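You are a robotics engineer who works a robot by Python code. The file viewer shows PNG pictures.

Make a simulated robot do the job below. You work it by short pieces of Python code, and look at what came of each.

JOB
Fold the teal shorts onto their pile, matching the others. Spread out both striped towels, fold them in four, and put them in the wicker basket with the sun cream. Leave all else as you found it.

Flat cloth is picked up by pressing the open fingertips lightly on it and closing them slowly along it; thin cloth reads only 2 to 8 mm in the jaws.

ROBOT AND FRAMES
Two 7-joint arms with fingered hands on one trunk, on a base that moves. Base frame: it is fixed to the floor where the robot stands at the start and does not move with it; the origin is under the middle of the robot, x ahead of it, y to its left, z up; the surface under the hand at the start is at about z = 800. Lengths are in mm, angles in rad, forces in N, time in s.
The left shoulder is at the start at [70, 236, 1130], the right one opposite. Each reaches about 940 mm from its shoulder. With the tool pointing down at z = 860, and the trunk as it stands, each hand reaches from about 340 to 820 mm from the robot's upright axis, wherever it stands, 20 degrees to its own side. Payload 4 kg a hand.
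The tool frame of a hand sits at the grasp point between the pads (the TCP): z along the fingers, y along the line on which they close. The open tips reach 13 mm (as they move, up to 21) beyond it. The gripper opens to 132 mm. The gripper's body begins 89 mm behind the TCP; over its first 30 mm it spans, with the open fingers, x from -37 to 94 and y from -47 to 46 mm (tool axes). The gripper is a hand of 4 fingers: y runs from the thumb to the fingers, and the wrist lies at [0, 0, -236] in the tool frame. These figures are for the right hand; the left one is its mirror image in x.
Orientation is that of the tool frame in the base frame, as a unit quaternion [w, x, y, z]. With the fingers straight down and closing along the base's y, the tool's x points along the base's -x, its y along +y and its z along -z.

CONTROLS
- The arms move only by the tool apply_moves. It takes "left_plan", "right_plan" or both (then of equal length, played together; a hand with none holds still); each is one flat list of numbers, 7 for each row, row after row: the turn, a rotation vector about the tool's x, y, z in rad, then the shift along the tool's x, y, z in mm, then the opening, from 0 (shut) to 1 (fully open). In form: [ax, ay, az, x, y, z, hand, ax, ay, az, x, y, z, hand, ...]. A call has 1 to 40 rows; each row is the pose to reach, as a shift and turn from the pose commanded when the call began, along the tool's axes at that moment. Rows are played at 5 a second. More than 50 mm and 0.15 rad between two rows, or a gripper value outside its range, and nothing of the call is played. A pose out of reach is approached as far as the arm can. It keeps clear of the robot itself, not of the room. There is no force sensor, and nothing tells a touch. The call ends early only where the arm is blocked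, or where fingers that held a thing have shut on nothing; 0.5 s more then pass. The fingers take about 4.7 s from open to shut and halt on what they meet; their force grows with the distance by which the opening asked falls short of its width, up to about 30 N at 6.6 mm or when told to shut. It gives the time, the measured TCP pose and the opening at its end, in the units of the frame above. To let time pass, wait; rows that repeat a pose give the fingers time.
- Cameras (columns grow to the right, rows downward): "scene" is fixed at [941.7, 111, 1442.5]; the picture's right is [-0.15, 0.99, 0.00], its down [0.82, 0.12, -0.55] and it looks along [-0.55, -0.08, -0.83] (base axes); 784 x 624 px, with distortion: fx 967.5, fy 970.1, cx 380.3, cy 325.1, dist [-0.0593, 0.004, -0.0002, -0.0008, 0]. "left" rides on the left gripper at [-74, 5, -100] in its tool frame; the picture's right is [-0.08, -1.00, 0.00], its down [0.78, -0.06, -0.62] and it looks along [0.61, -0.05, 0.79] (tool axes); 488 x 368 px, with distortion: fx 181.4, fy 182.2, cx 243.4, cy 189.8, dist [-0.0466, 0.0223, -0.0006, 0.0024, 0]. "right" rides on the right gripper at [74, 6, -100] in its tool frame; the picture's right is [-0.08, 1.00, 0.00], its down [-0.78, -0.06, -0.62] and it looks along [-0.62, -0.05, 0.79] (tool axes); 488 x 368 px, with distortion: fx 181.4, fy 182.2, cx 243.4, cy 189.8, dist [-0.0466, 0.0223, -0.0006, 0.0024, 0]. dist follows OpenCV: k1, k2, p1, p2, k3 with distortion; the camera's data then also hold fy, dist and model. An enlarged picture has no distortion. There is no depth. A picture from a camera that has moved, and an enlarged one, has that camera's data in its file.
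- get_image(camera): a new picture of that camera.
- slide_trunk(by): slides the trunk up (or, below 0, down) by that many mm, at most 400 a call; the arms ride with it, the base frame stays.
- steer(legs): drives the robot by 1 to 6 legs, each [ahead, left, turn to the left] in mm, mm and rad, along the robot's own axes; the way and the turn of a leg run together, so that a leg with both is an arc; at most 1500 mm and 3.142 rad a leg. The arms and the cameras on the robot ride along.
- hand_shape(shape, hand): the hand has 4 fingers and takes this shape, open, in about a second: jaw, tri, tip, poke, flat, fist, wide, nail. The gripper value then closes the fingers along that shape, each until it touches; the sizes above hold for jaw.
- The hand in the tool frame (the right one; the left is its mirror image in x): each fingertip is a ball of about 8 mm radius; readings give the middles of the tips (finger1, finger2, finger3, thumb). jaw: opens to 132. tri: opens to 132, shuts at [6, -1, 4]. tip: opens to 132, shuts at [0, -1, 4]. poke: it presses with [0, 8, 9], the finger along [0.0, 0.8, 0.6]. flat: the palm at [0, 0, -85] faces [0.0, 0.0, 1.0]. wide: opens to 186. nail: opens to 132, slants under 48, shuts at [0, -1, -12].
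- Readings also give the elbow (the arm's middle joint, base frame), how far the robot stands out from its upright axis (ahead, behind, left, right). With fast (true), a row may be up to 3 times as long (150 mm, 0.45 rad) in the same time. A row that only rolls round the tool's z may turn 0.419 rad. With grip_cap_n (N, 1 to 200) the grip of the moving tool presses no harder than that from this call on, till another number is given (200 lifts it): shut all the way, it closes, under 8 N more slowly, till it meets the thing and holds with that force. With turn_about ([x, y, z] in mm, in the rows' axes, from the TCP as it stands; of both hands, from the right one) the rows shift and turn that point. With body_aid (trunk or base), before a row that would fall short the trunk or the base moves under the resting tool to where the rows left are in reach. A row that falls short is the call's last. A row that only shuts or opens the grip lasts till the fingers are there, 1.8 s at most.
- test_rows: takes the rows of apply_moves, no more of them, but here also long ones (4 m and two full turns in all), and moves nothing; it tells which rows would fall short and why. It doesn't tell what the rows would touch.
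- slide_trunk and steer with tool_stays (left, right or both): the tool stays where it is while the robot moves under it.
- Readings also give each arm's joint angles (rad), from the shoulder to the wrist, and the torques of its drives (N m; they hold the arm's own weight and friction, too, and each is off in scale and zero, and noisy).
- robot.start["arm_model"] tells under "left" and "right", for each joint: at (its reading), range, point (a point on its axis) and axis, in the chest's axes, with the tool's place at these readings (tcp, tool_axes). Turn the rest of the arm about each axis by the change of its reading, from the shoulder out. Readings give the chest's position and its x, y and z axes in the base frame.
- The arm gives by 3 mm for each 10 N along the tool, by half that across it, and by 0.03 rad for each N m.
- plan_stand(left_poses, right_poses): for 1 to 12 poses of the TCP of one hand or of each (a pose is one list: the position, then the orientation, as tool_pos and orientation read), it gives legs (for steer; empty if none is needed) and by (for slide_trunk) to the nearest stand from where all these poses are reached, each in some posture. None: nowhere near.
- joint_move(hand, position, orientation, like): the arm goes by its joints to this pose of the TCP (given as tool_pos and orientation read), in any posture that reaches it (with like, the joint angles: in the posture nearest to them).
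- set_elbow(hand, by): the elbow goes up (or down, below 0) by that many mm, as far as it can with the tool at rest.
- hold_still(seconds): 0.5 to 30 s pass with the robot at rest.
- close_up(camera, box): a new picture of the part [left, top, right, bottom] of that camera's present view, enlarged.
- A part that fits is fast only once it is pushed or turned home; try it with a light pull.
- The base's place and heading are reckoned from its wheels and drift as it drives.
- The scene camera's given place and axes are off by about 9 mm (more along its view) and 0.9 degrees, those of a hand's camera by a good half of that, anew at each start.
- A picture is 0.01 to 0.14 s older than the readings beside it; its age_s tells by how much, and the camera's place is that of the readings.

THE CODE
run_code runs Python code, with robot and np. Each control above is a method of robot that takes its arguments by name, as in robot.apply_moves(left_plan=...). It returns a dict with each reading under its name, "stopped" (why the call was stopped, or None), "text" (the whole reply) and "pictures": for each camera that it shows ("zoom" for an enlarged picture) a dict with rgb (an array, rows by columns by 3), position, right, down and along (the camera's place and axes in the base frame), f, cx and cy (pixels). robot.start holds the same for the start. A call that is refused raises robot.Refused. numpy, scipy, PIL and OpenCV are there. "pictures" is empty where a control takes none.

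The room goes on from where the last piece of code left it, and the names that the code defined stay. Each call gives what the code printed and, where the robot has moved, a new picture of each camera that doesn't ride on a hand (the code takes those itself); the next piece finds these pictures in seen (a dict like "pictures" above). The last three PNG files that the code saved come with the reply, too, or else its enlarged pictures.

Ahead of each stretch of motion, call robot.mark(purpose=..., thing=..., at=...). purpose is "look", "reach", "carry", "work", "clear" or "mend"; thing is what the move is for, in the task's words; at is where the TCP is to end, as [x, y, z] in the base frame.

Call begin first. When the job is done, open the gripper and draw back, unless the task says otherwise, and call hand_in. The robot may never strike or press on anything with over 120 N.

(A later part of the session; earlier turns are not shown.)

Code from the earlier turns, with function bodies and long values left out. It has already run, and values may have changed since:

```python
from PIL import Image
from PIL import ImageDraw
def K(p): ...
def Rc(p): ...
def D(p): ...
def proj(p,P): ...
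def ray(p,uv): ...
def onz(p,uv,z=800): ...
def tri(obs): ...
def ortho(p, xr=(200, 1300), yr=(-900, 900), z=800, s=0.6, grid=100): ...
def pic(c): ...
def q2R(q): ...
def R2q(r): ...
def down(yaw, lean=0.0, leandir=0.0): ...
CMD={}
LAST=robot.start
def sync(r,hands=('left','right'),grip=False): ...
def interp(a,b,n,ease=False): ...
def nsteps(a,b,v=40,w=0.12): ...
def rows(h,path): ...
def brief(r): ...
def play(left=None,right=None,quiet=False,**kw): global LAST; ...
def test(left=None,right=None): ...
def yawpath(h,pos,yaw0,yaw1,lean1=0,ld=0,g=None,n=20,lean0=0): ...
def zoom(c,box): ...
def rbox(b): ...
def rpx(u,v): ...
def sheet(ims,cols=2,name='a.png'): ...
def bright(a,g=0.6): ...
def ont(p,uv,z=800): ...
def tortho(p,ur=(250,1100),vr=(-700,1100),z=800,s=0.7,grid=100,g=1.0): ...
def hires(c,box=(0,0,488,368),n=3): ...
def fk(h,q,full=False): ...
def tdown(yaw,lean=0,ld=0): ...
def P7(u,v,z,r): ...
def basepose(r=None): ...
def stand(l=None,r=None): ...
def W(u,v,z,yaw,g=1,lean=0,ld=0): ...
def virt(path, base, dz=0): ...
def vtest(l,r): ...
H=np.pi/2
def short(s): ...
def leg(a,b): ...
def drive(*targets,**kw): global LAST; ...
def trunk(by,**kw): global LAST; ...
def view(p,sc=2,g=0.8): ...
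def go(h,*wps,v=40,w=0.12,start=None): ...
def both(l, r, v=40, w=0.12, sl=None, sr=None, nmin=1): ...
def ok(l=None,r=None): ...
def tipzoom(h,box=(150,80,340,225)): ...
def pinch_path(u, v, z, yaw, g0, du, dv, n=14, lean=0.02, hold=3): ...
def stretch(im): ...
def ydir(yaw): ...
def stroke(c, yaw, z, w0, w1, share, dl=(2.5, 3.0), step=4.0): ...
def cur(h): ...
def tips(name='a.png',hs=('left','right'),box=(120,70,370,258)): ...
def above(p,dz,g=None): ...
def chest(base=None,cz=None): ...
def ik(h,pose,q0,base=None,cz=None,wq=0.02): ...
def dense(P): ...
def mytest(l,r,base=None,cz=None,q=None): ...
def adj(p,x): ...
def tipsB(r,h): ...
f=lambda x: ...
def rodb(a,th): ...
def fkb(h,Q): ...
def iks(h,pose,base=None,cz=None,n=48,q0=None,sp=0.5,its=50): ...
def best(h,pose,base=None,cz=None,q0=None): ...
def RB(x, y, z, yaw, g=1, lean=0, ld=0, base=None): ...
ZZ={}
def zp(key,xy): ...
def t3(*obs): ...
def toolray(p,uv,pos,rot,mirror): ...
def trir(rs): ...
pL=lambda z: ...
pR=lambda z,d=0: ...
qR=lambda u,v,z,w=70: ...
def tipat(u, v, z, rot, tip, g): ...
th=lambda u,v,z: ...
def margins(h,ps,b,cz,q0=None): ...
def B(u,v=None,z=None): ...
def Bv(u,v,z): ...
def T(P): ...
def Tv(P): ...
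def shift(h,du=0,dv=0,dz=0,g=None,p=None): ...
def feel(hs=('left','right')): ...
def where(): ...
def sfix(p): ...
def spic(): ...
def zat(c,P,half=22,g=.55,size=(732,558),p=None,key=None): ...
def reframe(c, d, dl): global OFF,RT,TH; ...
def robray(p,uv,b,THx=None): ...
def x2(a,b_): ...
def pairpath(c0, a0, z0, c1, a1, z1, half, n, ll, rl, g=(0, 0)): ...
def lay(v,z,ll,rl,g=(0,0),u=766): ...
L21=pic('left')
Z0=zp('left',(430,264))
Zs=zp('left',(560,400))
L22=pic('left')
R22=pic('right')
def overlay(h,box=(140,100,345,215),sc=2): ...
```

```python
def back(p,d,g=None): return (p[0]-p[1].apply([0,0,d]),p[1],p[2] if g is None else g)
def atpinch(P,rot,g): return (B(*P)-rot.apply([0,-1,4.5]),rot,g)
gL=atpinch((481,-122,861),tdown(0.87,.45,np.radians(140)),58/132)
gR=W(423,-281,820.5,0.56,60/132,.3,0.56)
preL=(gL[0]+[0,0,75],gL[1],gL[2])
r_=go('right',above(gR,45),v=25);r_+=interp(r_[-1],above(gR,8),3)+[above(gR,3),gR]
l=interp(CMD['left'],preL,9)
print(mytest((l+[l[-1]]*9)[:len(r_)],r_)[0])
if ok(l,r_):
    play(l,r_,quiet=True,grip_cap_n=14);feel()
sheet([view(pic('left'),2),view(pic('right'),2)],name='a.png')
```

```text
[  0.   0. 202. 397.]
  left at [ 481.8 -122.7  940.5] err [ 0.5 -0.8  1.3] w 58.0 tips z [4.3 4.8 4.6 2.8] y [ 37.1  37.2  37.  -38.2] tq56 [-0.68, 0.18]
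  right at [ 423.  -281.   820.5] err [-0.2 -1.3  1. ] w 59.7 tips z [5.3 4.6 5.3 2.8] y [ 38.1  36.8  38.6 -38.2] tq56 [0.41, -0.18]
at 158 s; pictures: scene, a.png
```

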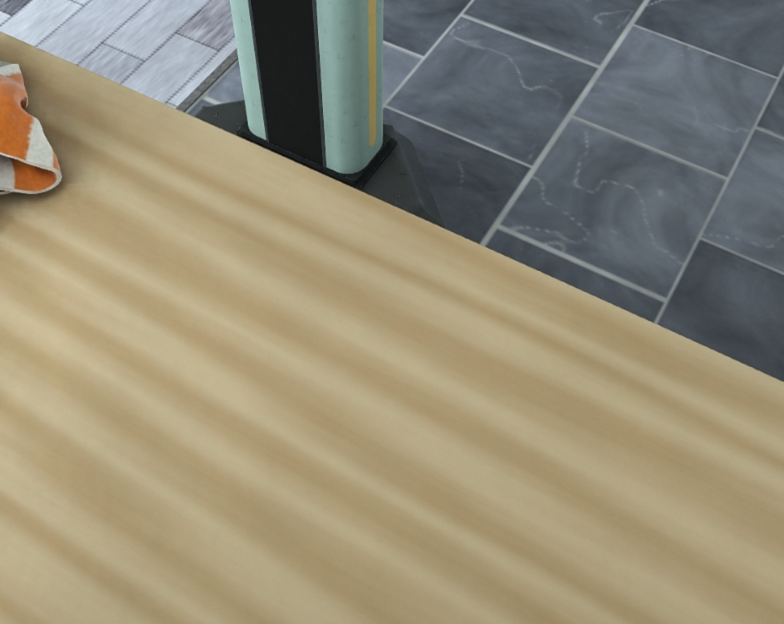

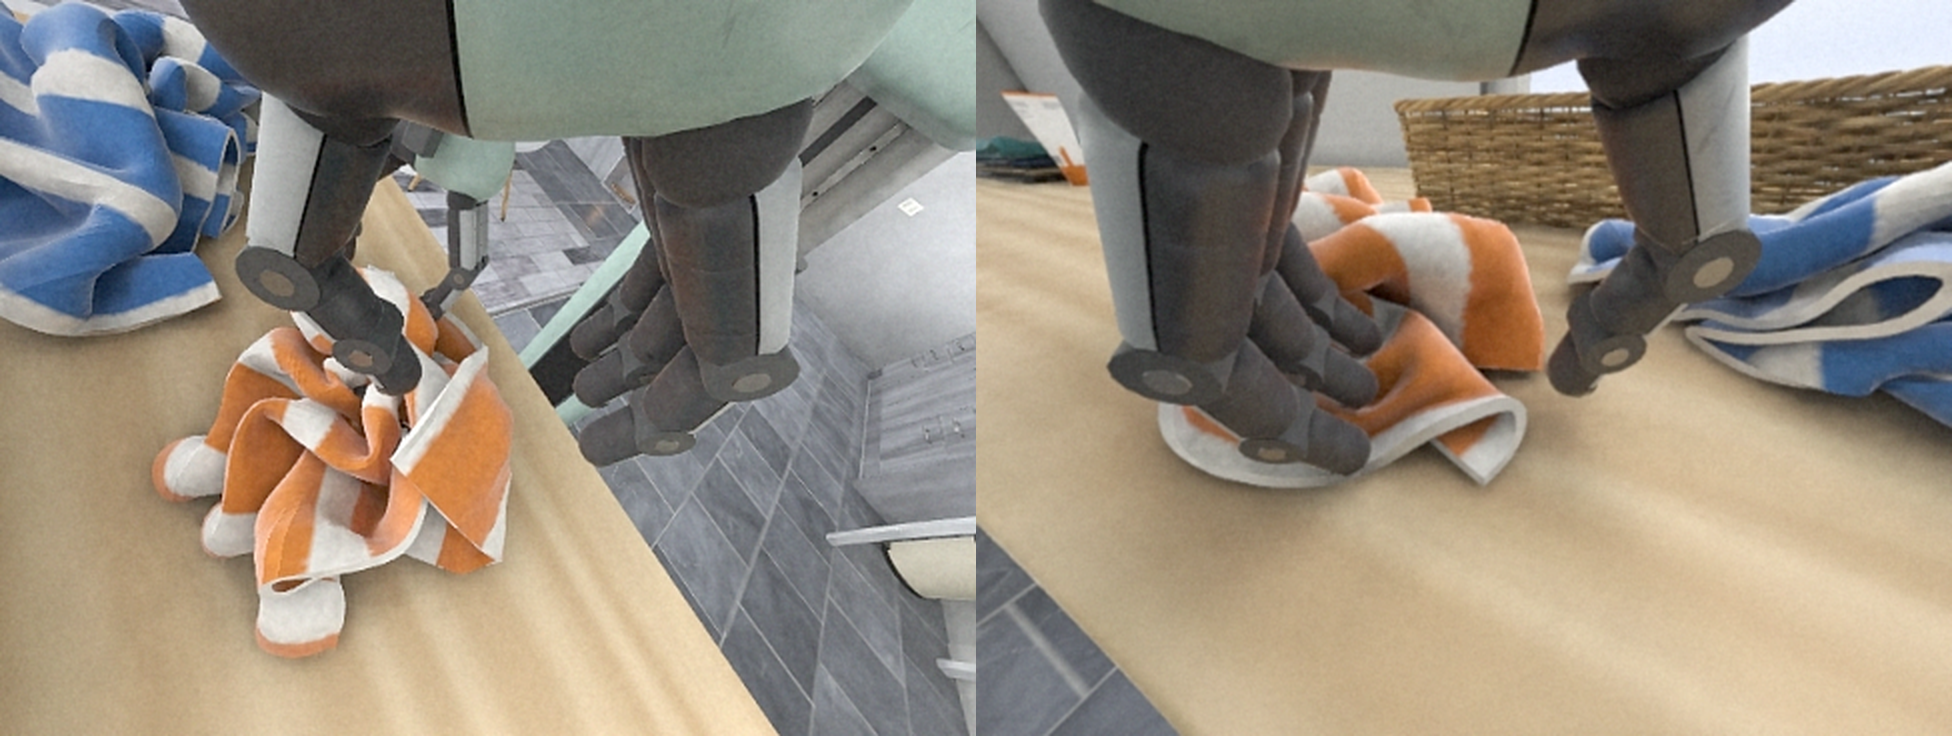

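```python
def closing(h,w0,w1=0,du=0,dv=0,dz=0,step=5,hold=3,p=None):
    p=p or CMD[h];n=max(1,int(round(abs(w0-w1)/step)))
    out=[shift(h,du*i/n,dv*i/n,dz*i/n,(w0+(w1-w0)*i/n)/132,p) for i in range(1,n+1)]
    return out+[out[-1]]*hold
r=play(None,closing('right',60,0,3,-4,0),quiet=True);feel()
L23=pic('left')
sheet([view(L23,2),view(pic('right'),2)],name='a.png')
sheet([zat('left',(500,-128,865),30,g=.9,key='e')],name='b.png',cols=1)
```

```text
left at [ 481.8 -122.7  940.5] err [ 0.2 -0.7  0.7] w 58.0 tips z [4.3 4.8 4.6 2.8] y [ 37.1  37.2  37.  -38.2] tq56 [-0.65, 0.13]
  right at [ 426.  -285.   820.5] err [ 0.3 -1.2  0.7] w 5.8 tips z [ 1.7  6.5  3.  -0.2] y [ 5.8 13.9  5.4 -5.3] tq56 [0.09, -0.25]
at 163 s; pictures: scene, a.png, b.png
```

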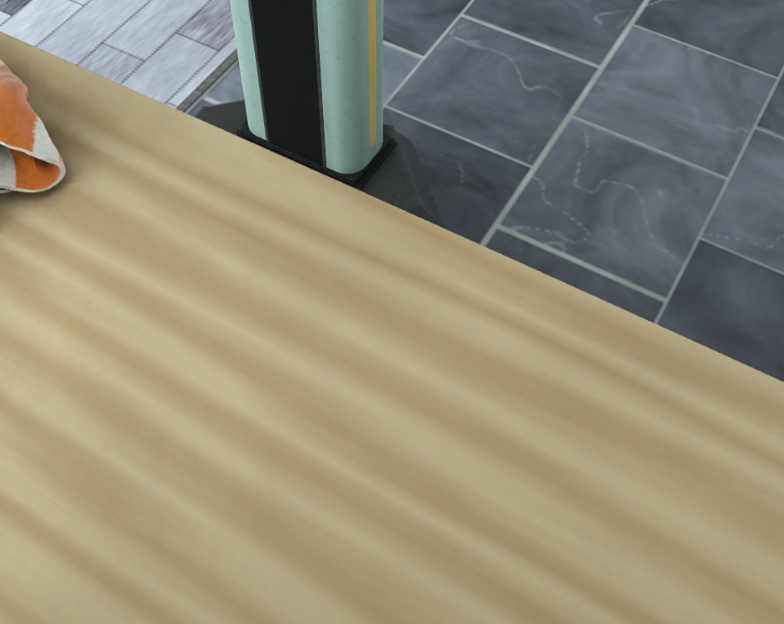

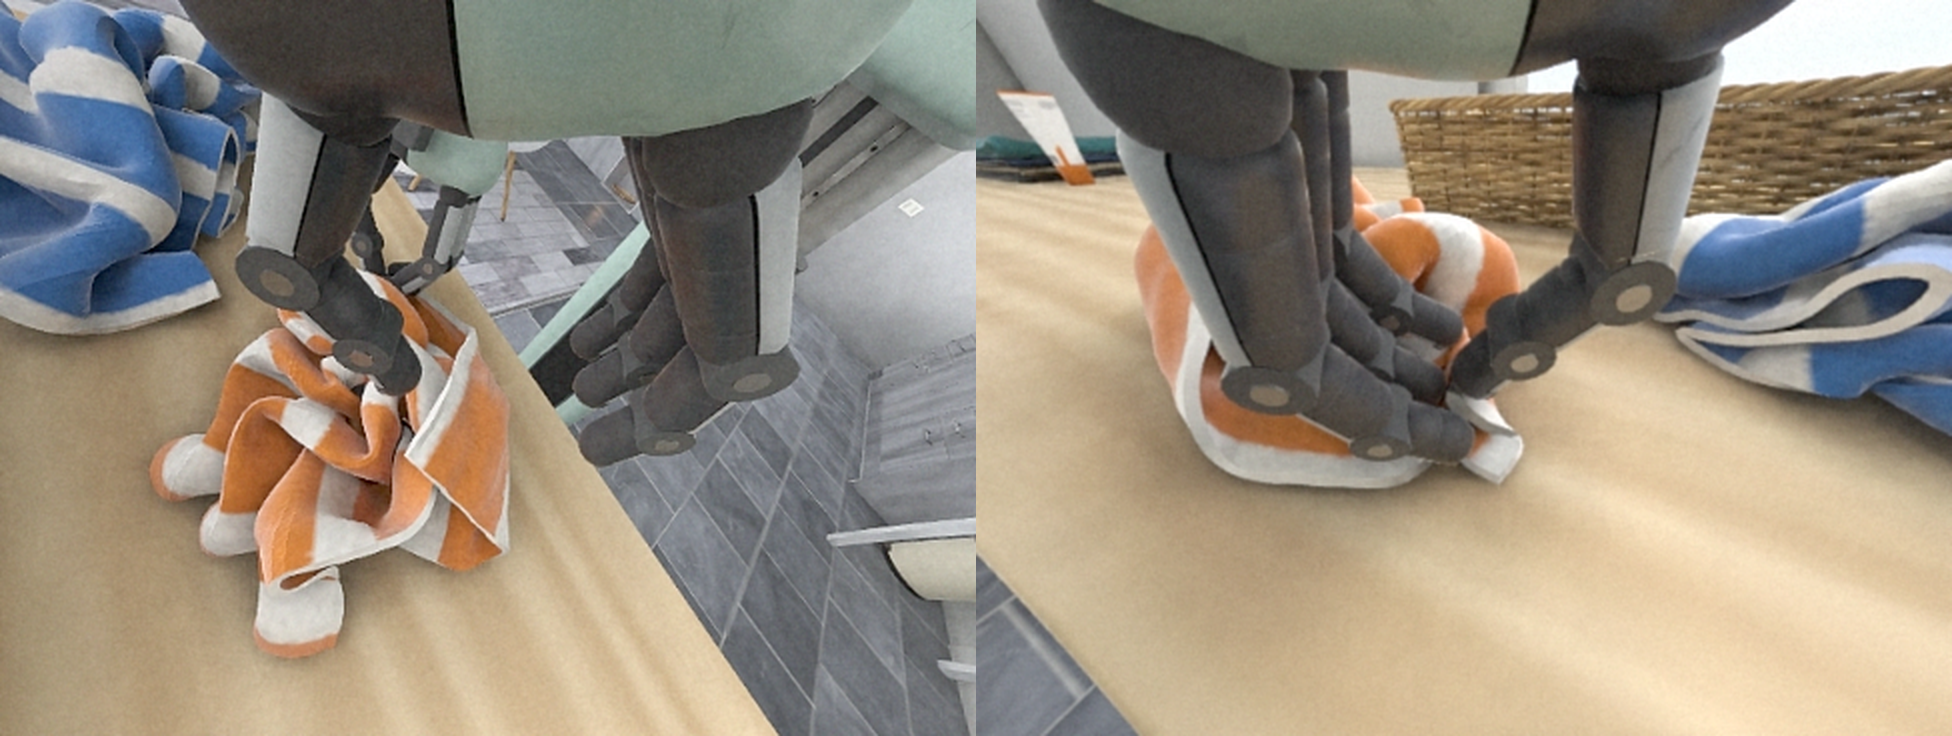

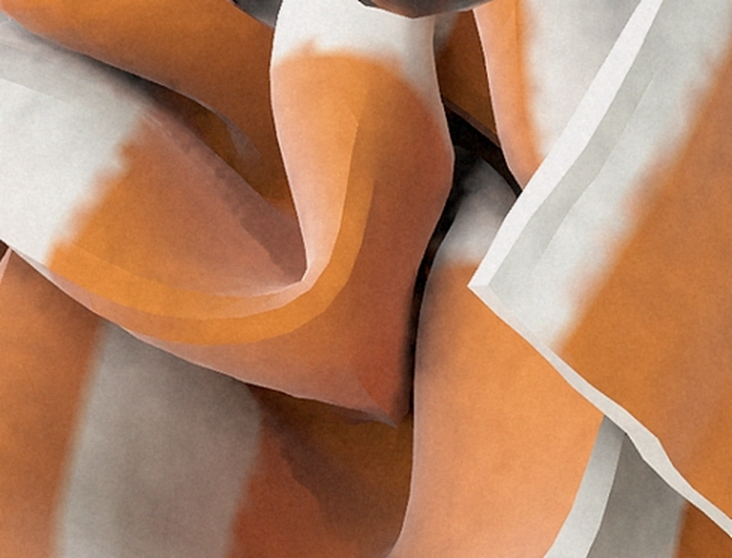

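```python
r_=go('right',shift('right',-3,-8,18),W(415,-320,850,0.45,0,.35,0.45),v=12)
if ok(None,r_): r=play(None,r_,quiet=True);feel()
L24=pic('left');R24=pic('right')
sheet([view(L24,2),view(R24,2)],name='a.png')
sheet([zat('left',(495,-128,865),35,g=.9,key='e'),zat('right',(495,-128,865),35,g=.9,key='f'),zat('scene',(480,-100,850),60,g=.9,key='g')],name='b.png',cols=2)
```

```text
left at [ 481.8 -122.7  940.5] err [ 0.2 -0.7  0.4] w 58.0 tips z [4.3 4.8 4.6 2.8] y [ 37.1  37.2  37.  -38.2] tq56 [-0.64, 0.13]
  right at [ 415. -320.  850.] err [-0.1 -1.5  0.5] w 0.3 tips z [2.5 7.  2.2 0.2] y [ 2.3 12.3  2.1 -3.3] tq56 [0.35, -0.24]
at 164 s; pictures: scene, a.png, b.png
```

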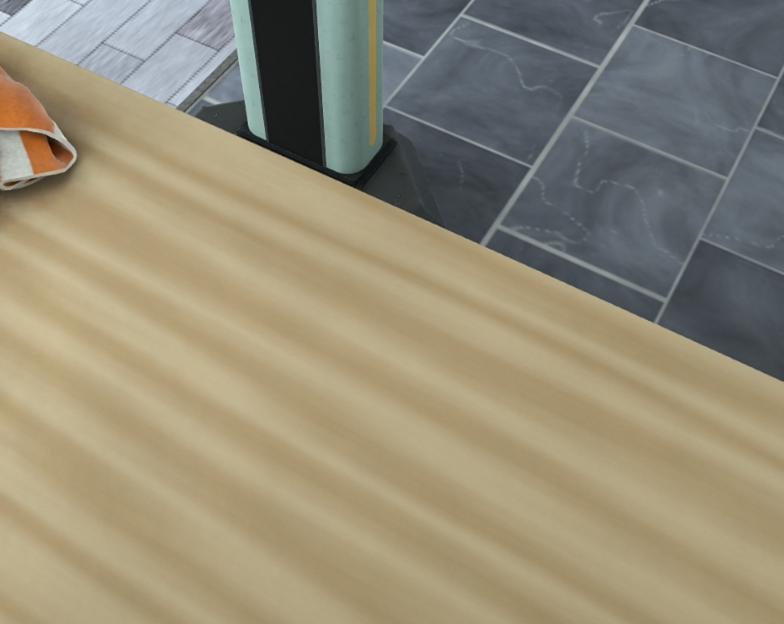

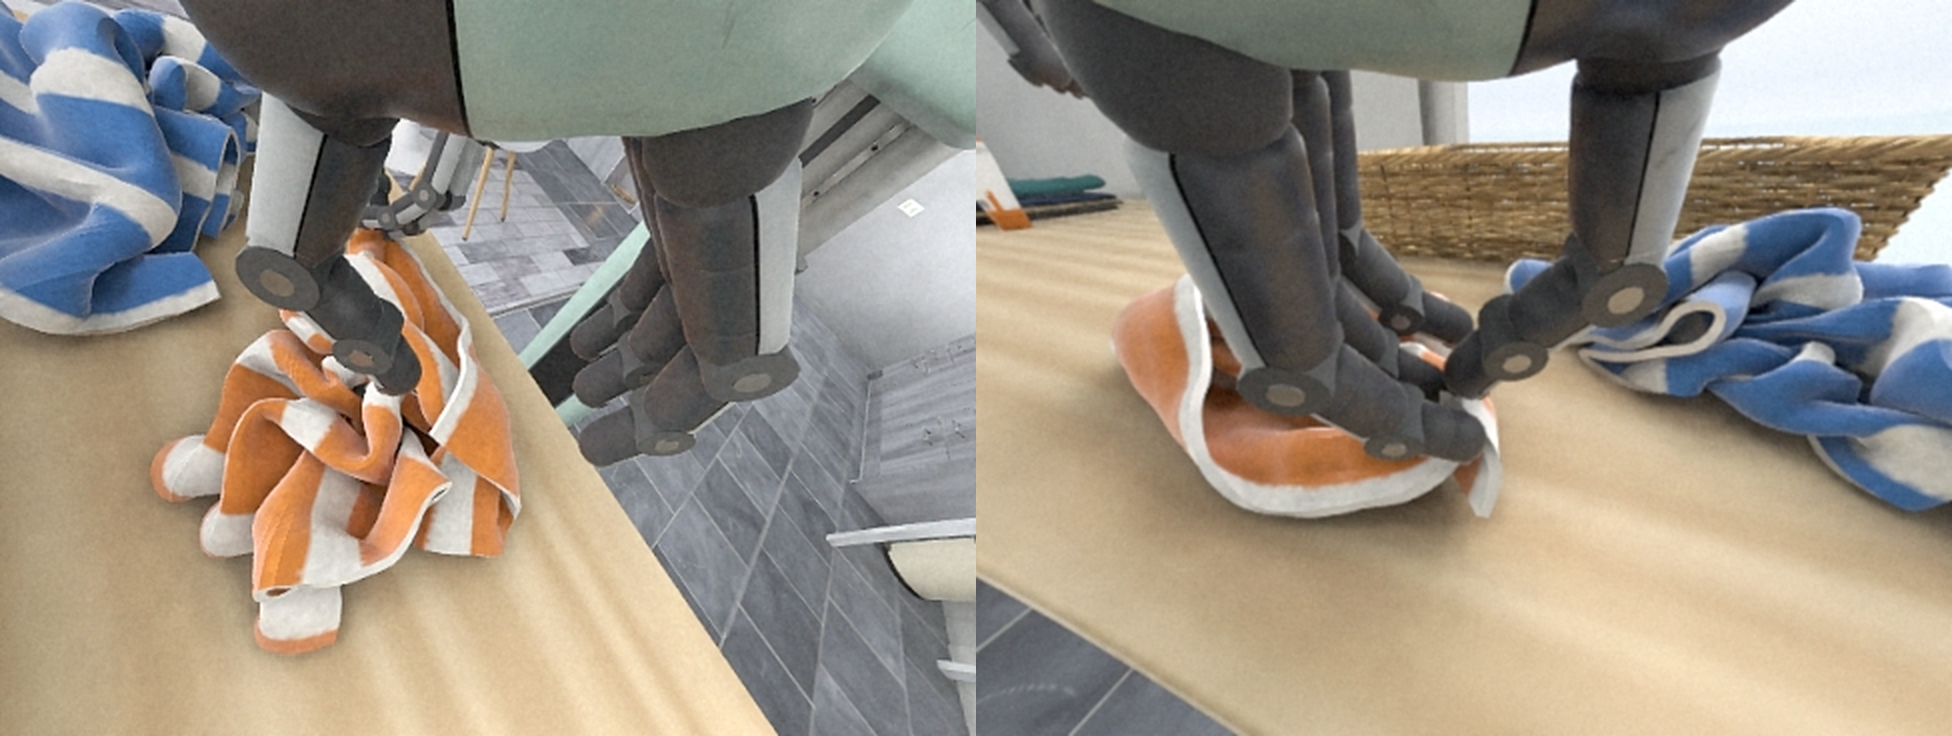

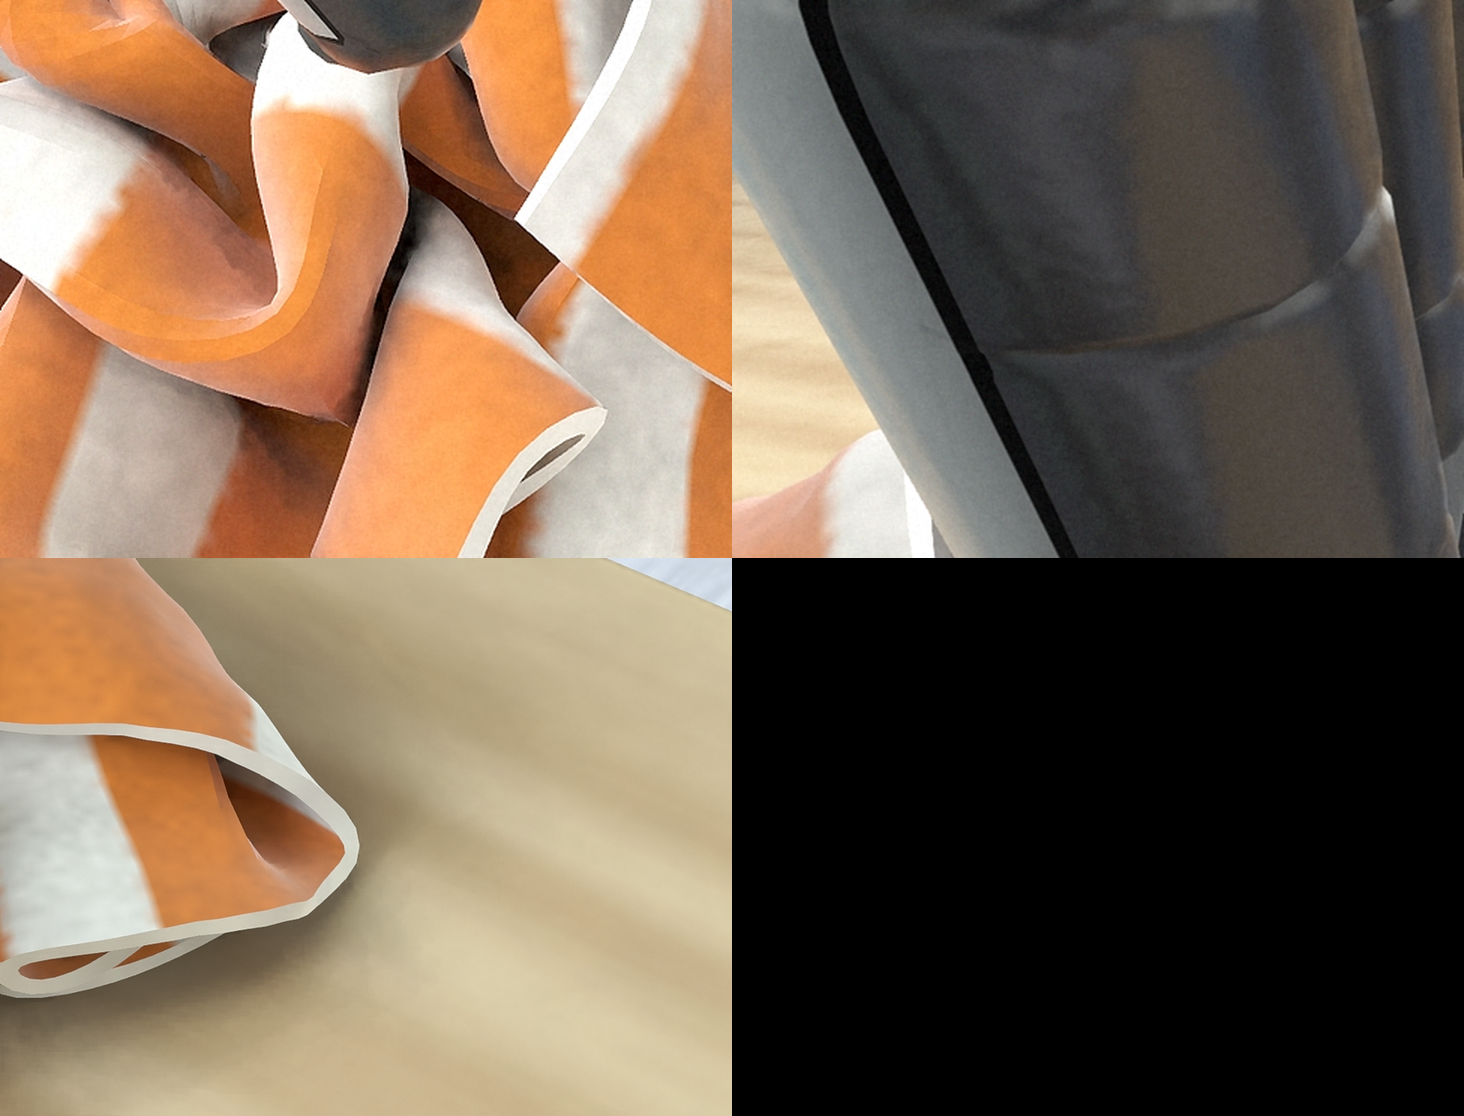

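```python
def along(z,uv,**k):
    o=T(z['position']);d=Tv(ray(z,uv)[0]);(n,v),=k.items();i='uvz'.index(n);return np.round(o+d*(v-o[i])/d[i],1)
for zz in (855,865,875,885): print('C1',along(*zp('e',(516,221)),z=zz),'long',along(*zp('e',(730,388)),z=zz),'short',along(*zp('e',(640,20)),z=zz))
for v in (-120,-135,-150): print('top from right',along(*zp('f',(880,432)),v=v))
for u in (450,465,480): print('scene edge',along(*zp('g',(0,728)),u=u),along(*zp('g',(250,750)),u=u))
print(t3((L24,rpx(504,486)),zp('g',(255,755))),t3((L24,rpx(520,500)),zp('g',(355,845))))
print('other edge loop',t3(zp('e',(603,410)),zp('g',(3,968))))
```

```text
Traceback (most recent call last):
  File "code76", line 4, in <module>
    for zz in (855,865,875,885): print('C1',along(*zp('e',(516,221)),z=zz),'long',along(*zp('e',(730,388)),z=zz),'short',along(*zp('e',(640,20)),z=zz))
                                            ~~~~~^^^^^^^^^^^^^^^^^^^^^^^^^
TypeError: along() got multiple values for argument 'z'
at 164 s; pictures: none, as the robot has not moved
```

```python
def along(pc,uv,**k):
    o=T(pc['position']);d=Tv(ray(pc,uv)[0]);(n,v),=k.items();i='uvz'.index(n);return np.round(o+d*(v-o[i])/d[i],1)
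for zz in (855,865,875,885): print('C1',along(*zp('e',(516,221)),z=zz),'long',along(*zp('e',(730,388)),z=zz),'short',along(*zp('e',(640,20)),z=zz))
for v in (-120,-135,-150): print('top from right',along(*zp('f',(880,432)),v=v))
for u in (450,465,480): print('scene edge',along(*zp('g',(0,728)),u=u),along(*zp('g',(250,750)),u=u))
print(t3((L24,rpx(504,486)),zp('g',(255,755))),t3((L24,rpx(520,500)),zp('g',(355,845))))
print('other edge loop',t3(zp('e',(603,410)),zp('g',(3,968))))
```

```text
C1 [ 469.8 -128.2  855. ] long [453.8 -94.6 855. ] short [ 435.3 -148.6  855. ]
C1 [ 474.7 -126.2  865. ] long [459.6 -94.5 865. ] short [ 442.1 -145.5  865. ]
C1 [ 479.6 -124.2  875. ] long [465.4 -94.3 875. ] short [ 448.9 -142.3  875. ]
C1 [ 484.5 -122.2  885. ] long [471.1 -94.2 885. ] short [ 455.8 -139.1  885. ]
top from right [ 455.2 -120.   850.2]
top from right [ 446.8 -135.   854.6]
top from right [ 438.3 -150.   858.9]
scene edge [ 450.  -146.6  831.3] [450.  -70.6 862.9]
scene edge [ 465.  -122.2  855.9] [465.  -49.1 886.3]
scene edge [480.  -97.7 880.5] [480.  -27.7 909.6]
(array([440.2, -83.7, 846.7]), array([0., 0.])) (array([430.3, -70.5, 827.1]), array([6.2, 6.2]))
other edge loop (array([ 481.8, -102.3,  834.4]), array([18., 18.]))
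at 164 s; pictures: none, as the robot has not moved
```

```python
play(interp(CMD['left'],shift('left',-36,4,-8),3),None,quiet=True)
L25=pic('left')
sheet([zat('left',(470,-122,858),40,g=.9,key='h'),view(L25,1).resize((732,558))],name='a.png')
```

```text
at 166 s; pictures: scene, a.png
```

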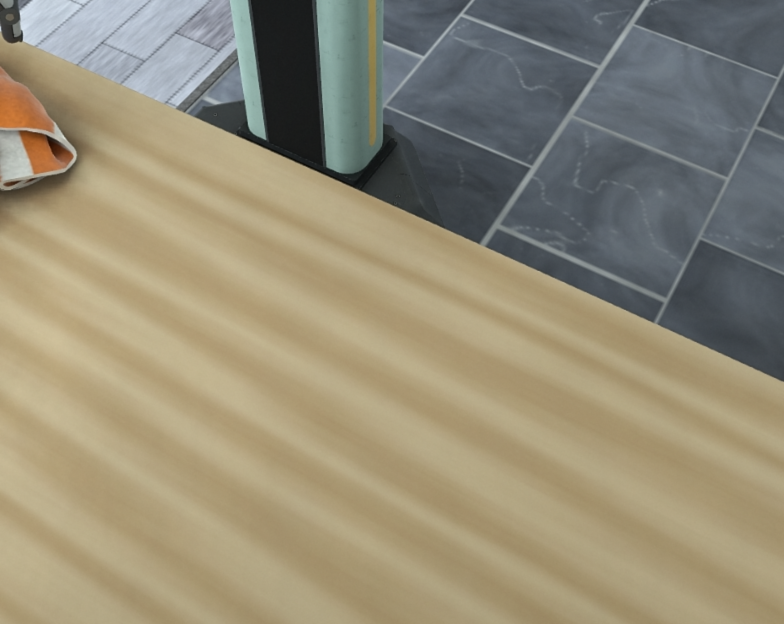

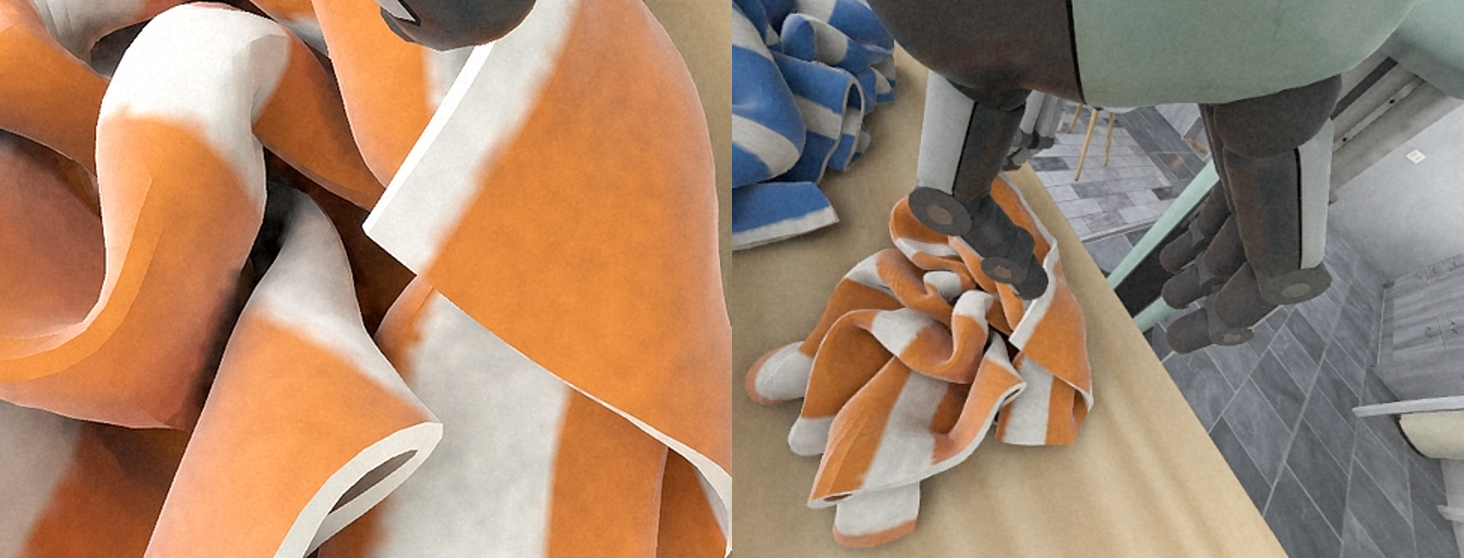

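```python
for nm,a,b in [('C1',(516,221),(364,231)),('C1 stripe',(574,270),(421,275)),('border 40 on',(668,95),(517,130)),('other loop',(604,410),(441,425)),('its stripe',(397,299),(243,313)),('white fold stripe',(255,120),(100,120)),('fold tip',(350,422),(185,428))]:
    print(nm,t3(('e',a),('h',b)))
print('long edge',t3((L25,rpx((1085-732)/.75,397/.758)),zp('g',(350,820))))
for zz in (850,860,870): print(along(*zp('h',(640,420)),z=zz),along(*zp('h',(480,50)),z=zz))
```

```text
C1 (array([ 462.9, -131.3,  840.9]), array([0.2, 0.2]))
C1 stripe (array([ 458.5, -121.4,  841.2]), array([0.6, 0.6]))
border 40 on (array([ 445.4, -131.7,  865.5]), array([1.6, 1.6]))
other loop (array([ 465. , -101.6,  841.2]), array([0.3, 0.3]))
its stripe (array([ 479.3, -130.6,  828.4]), array([0., 0.]))
white fold stripe (array([ 487.4, -163.7,  833. ]), array([0.9, 0.9]))
fold tip (array([ 491. , -119.5,  822.9]), array([0.8, 0.8]))
long edge (array([430. , -73.1, 827.6]), array([2.5, 2.5]))
[442.8 -88.1 850. ] [ 437.6 -148.4  850. ]
[447.2 -88.1 860. ] [ 442.3 -145.   860. ]
[451.7 -88.1 870. ] [ 447.1 -141.5  870. ]
at 166 s; pictures: none, as the robot has not moved
```

```python
gL=atpinch((442,-125,842),tdown(0.8,.47,np.radians(136)),58/132)
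l=go('left',above(gL,45),gL,v=14)
print(mytest(l,[CMD['right']]*len(l))[0])
robot.mark(purpose='reach',thing='orange striped towel',at=list(gL[0]))
if ok(l): play(l,None,quiet=True);feel()
sheet([view(pic('left'),2),view(pic('right'),2)],name='a.png');tips('b.png',hs=('left',))
```

```text
[  0.   0. 191. 388.]
  left at [ 442.8 -125.8  846.5] err [-1.  -1.3  1.2] w 57.5 tips z [4.3 4.8 4.6 2.8] y [ 37.1  37.2  37.  -38.2] tq56 [-0.45, 0.18]
  right at [ 415. -320.  850.] err [-0.3 -1.6  0.7] w 0.3 tips z [2.5 7.  2.2 0.2] y [ 2.3 12.3  2.1 -3.3] tq56 [0.47, -0.32]
at 168 s; pictures: scene, a.png, b.png
```

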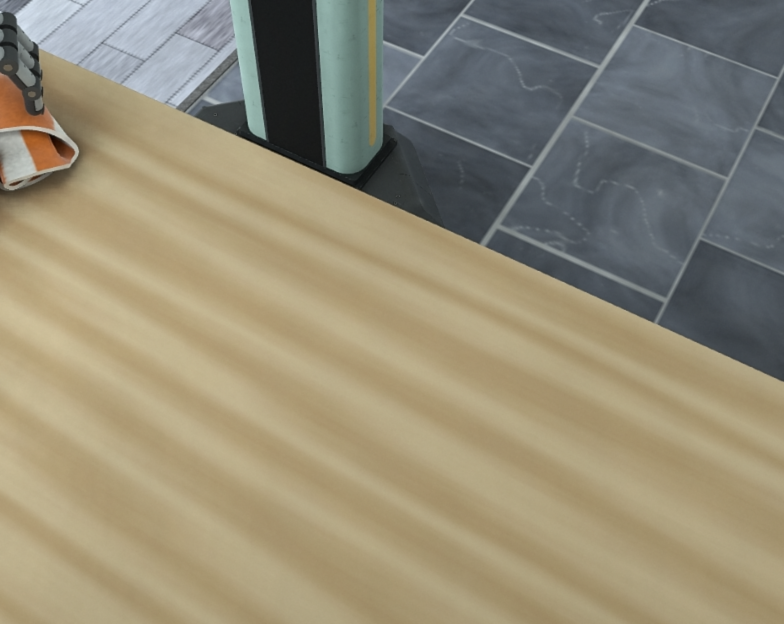

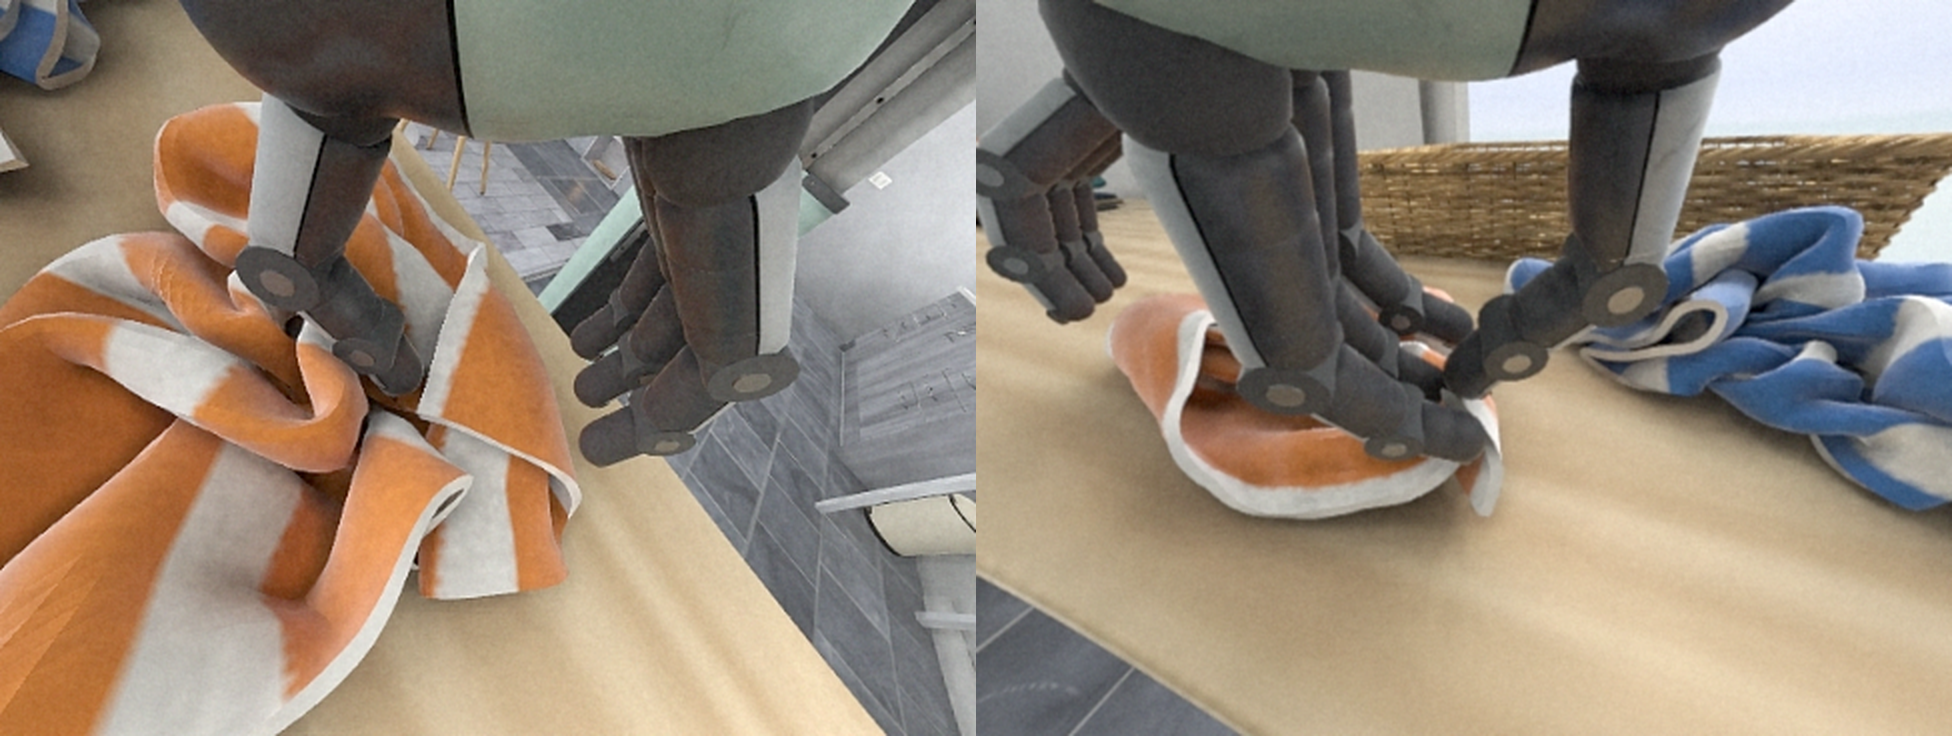

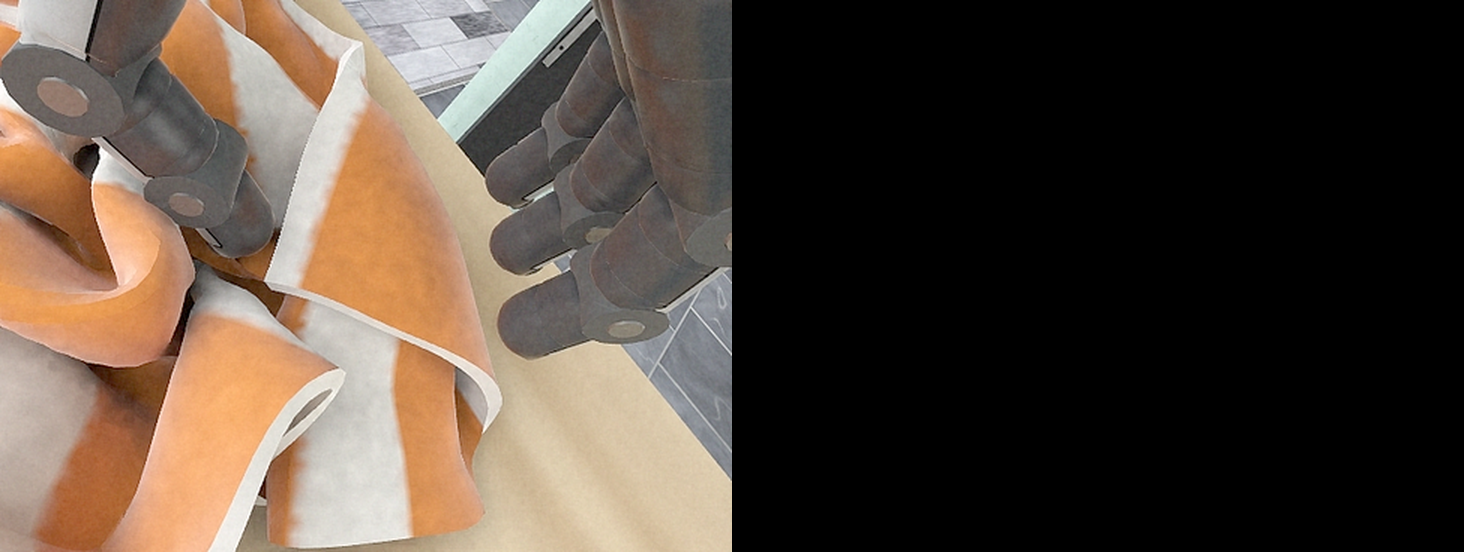

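```python
import time, inspect
where()
pl=pic('left'); pr=pic('right'); ps=pic('scene')
from PIL import Image
sheet([view(pl,2),view(pr,2)],2,'hands.png')
Image.fromarray(ps['rgb']).save('scene.png')
```

```text
left [ 441.9 -127.1  847.7] w 57.5 z axis [-0.33  0.32 -0.89] y axis [-0.64  0.62  0.45]
right [ 414.7 -321.6  850.7] w 0.3 z axis [ 0.3   0.15 -0.94] y axis [-0.44  0.9   0.01]
at 168 s; pictures: hands.png, scene.png
```

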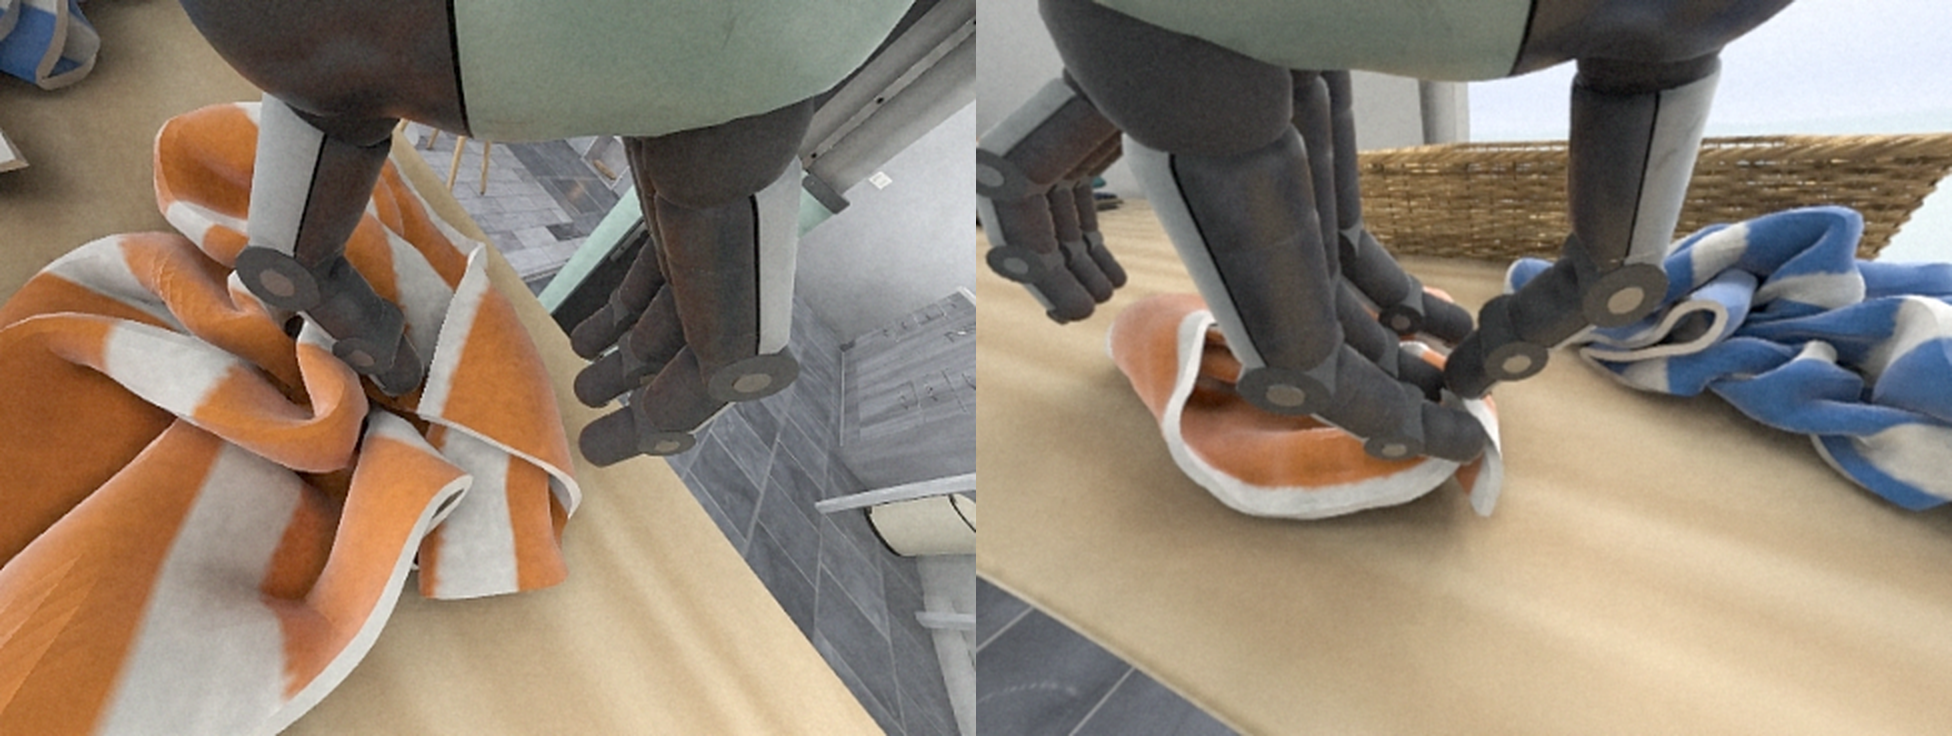

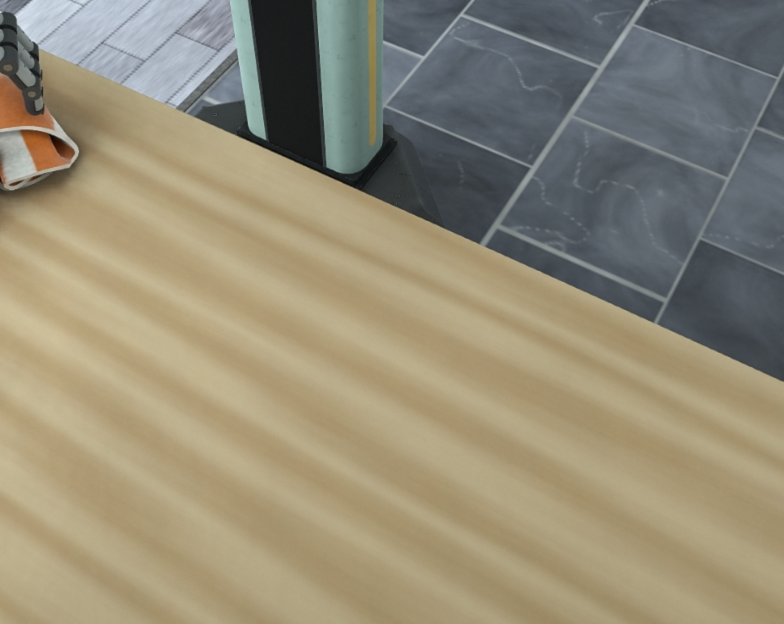

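```python
robot.mark(purpose="reach", thing="orange striped towel, first corner", at=list(B(442.8,-125.8,845)))
L=closing('left',58,0,dz=-2)
print(len(L))
r=play(L,None,quiet=True)
where()
pl=pic('left'); pr=pic('right')
sheet([view(pl,2),view(pr,2)],2,'hands.png')
zz=zat('left',(443,-126,845),half=30,key='a')
try: zz.save('z.png')
except Exception as e: print(e, type(zz))
```

```text
15
left [ 441.6 -126.2  845.6] w 4.2 z axis [-0.33  0.32 -0.89] y axis [-0.64  0.62  0.46]
right [ 414.7 -321.5  850.7] w 0.3 z axis [ 0.3   0.15 -0.94] y axis [-0.44  0.9   0.01]
at 173 s; pictures: scene, hands.png, z.png
```

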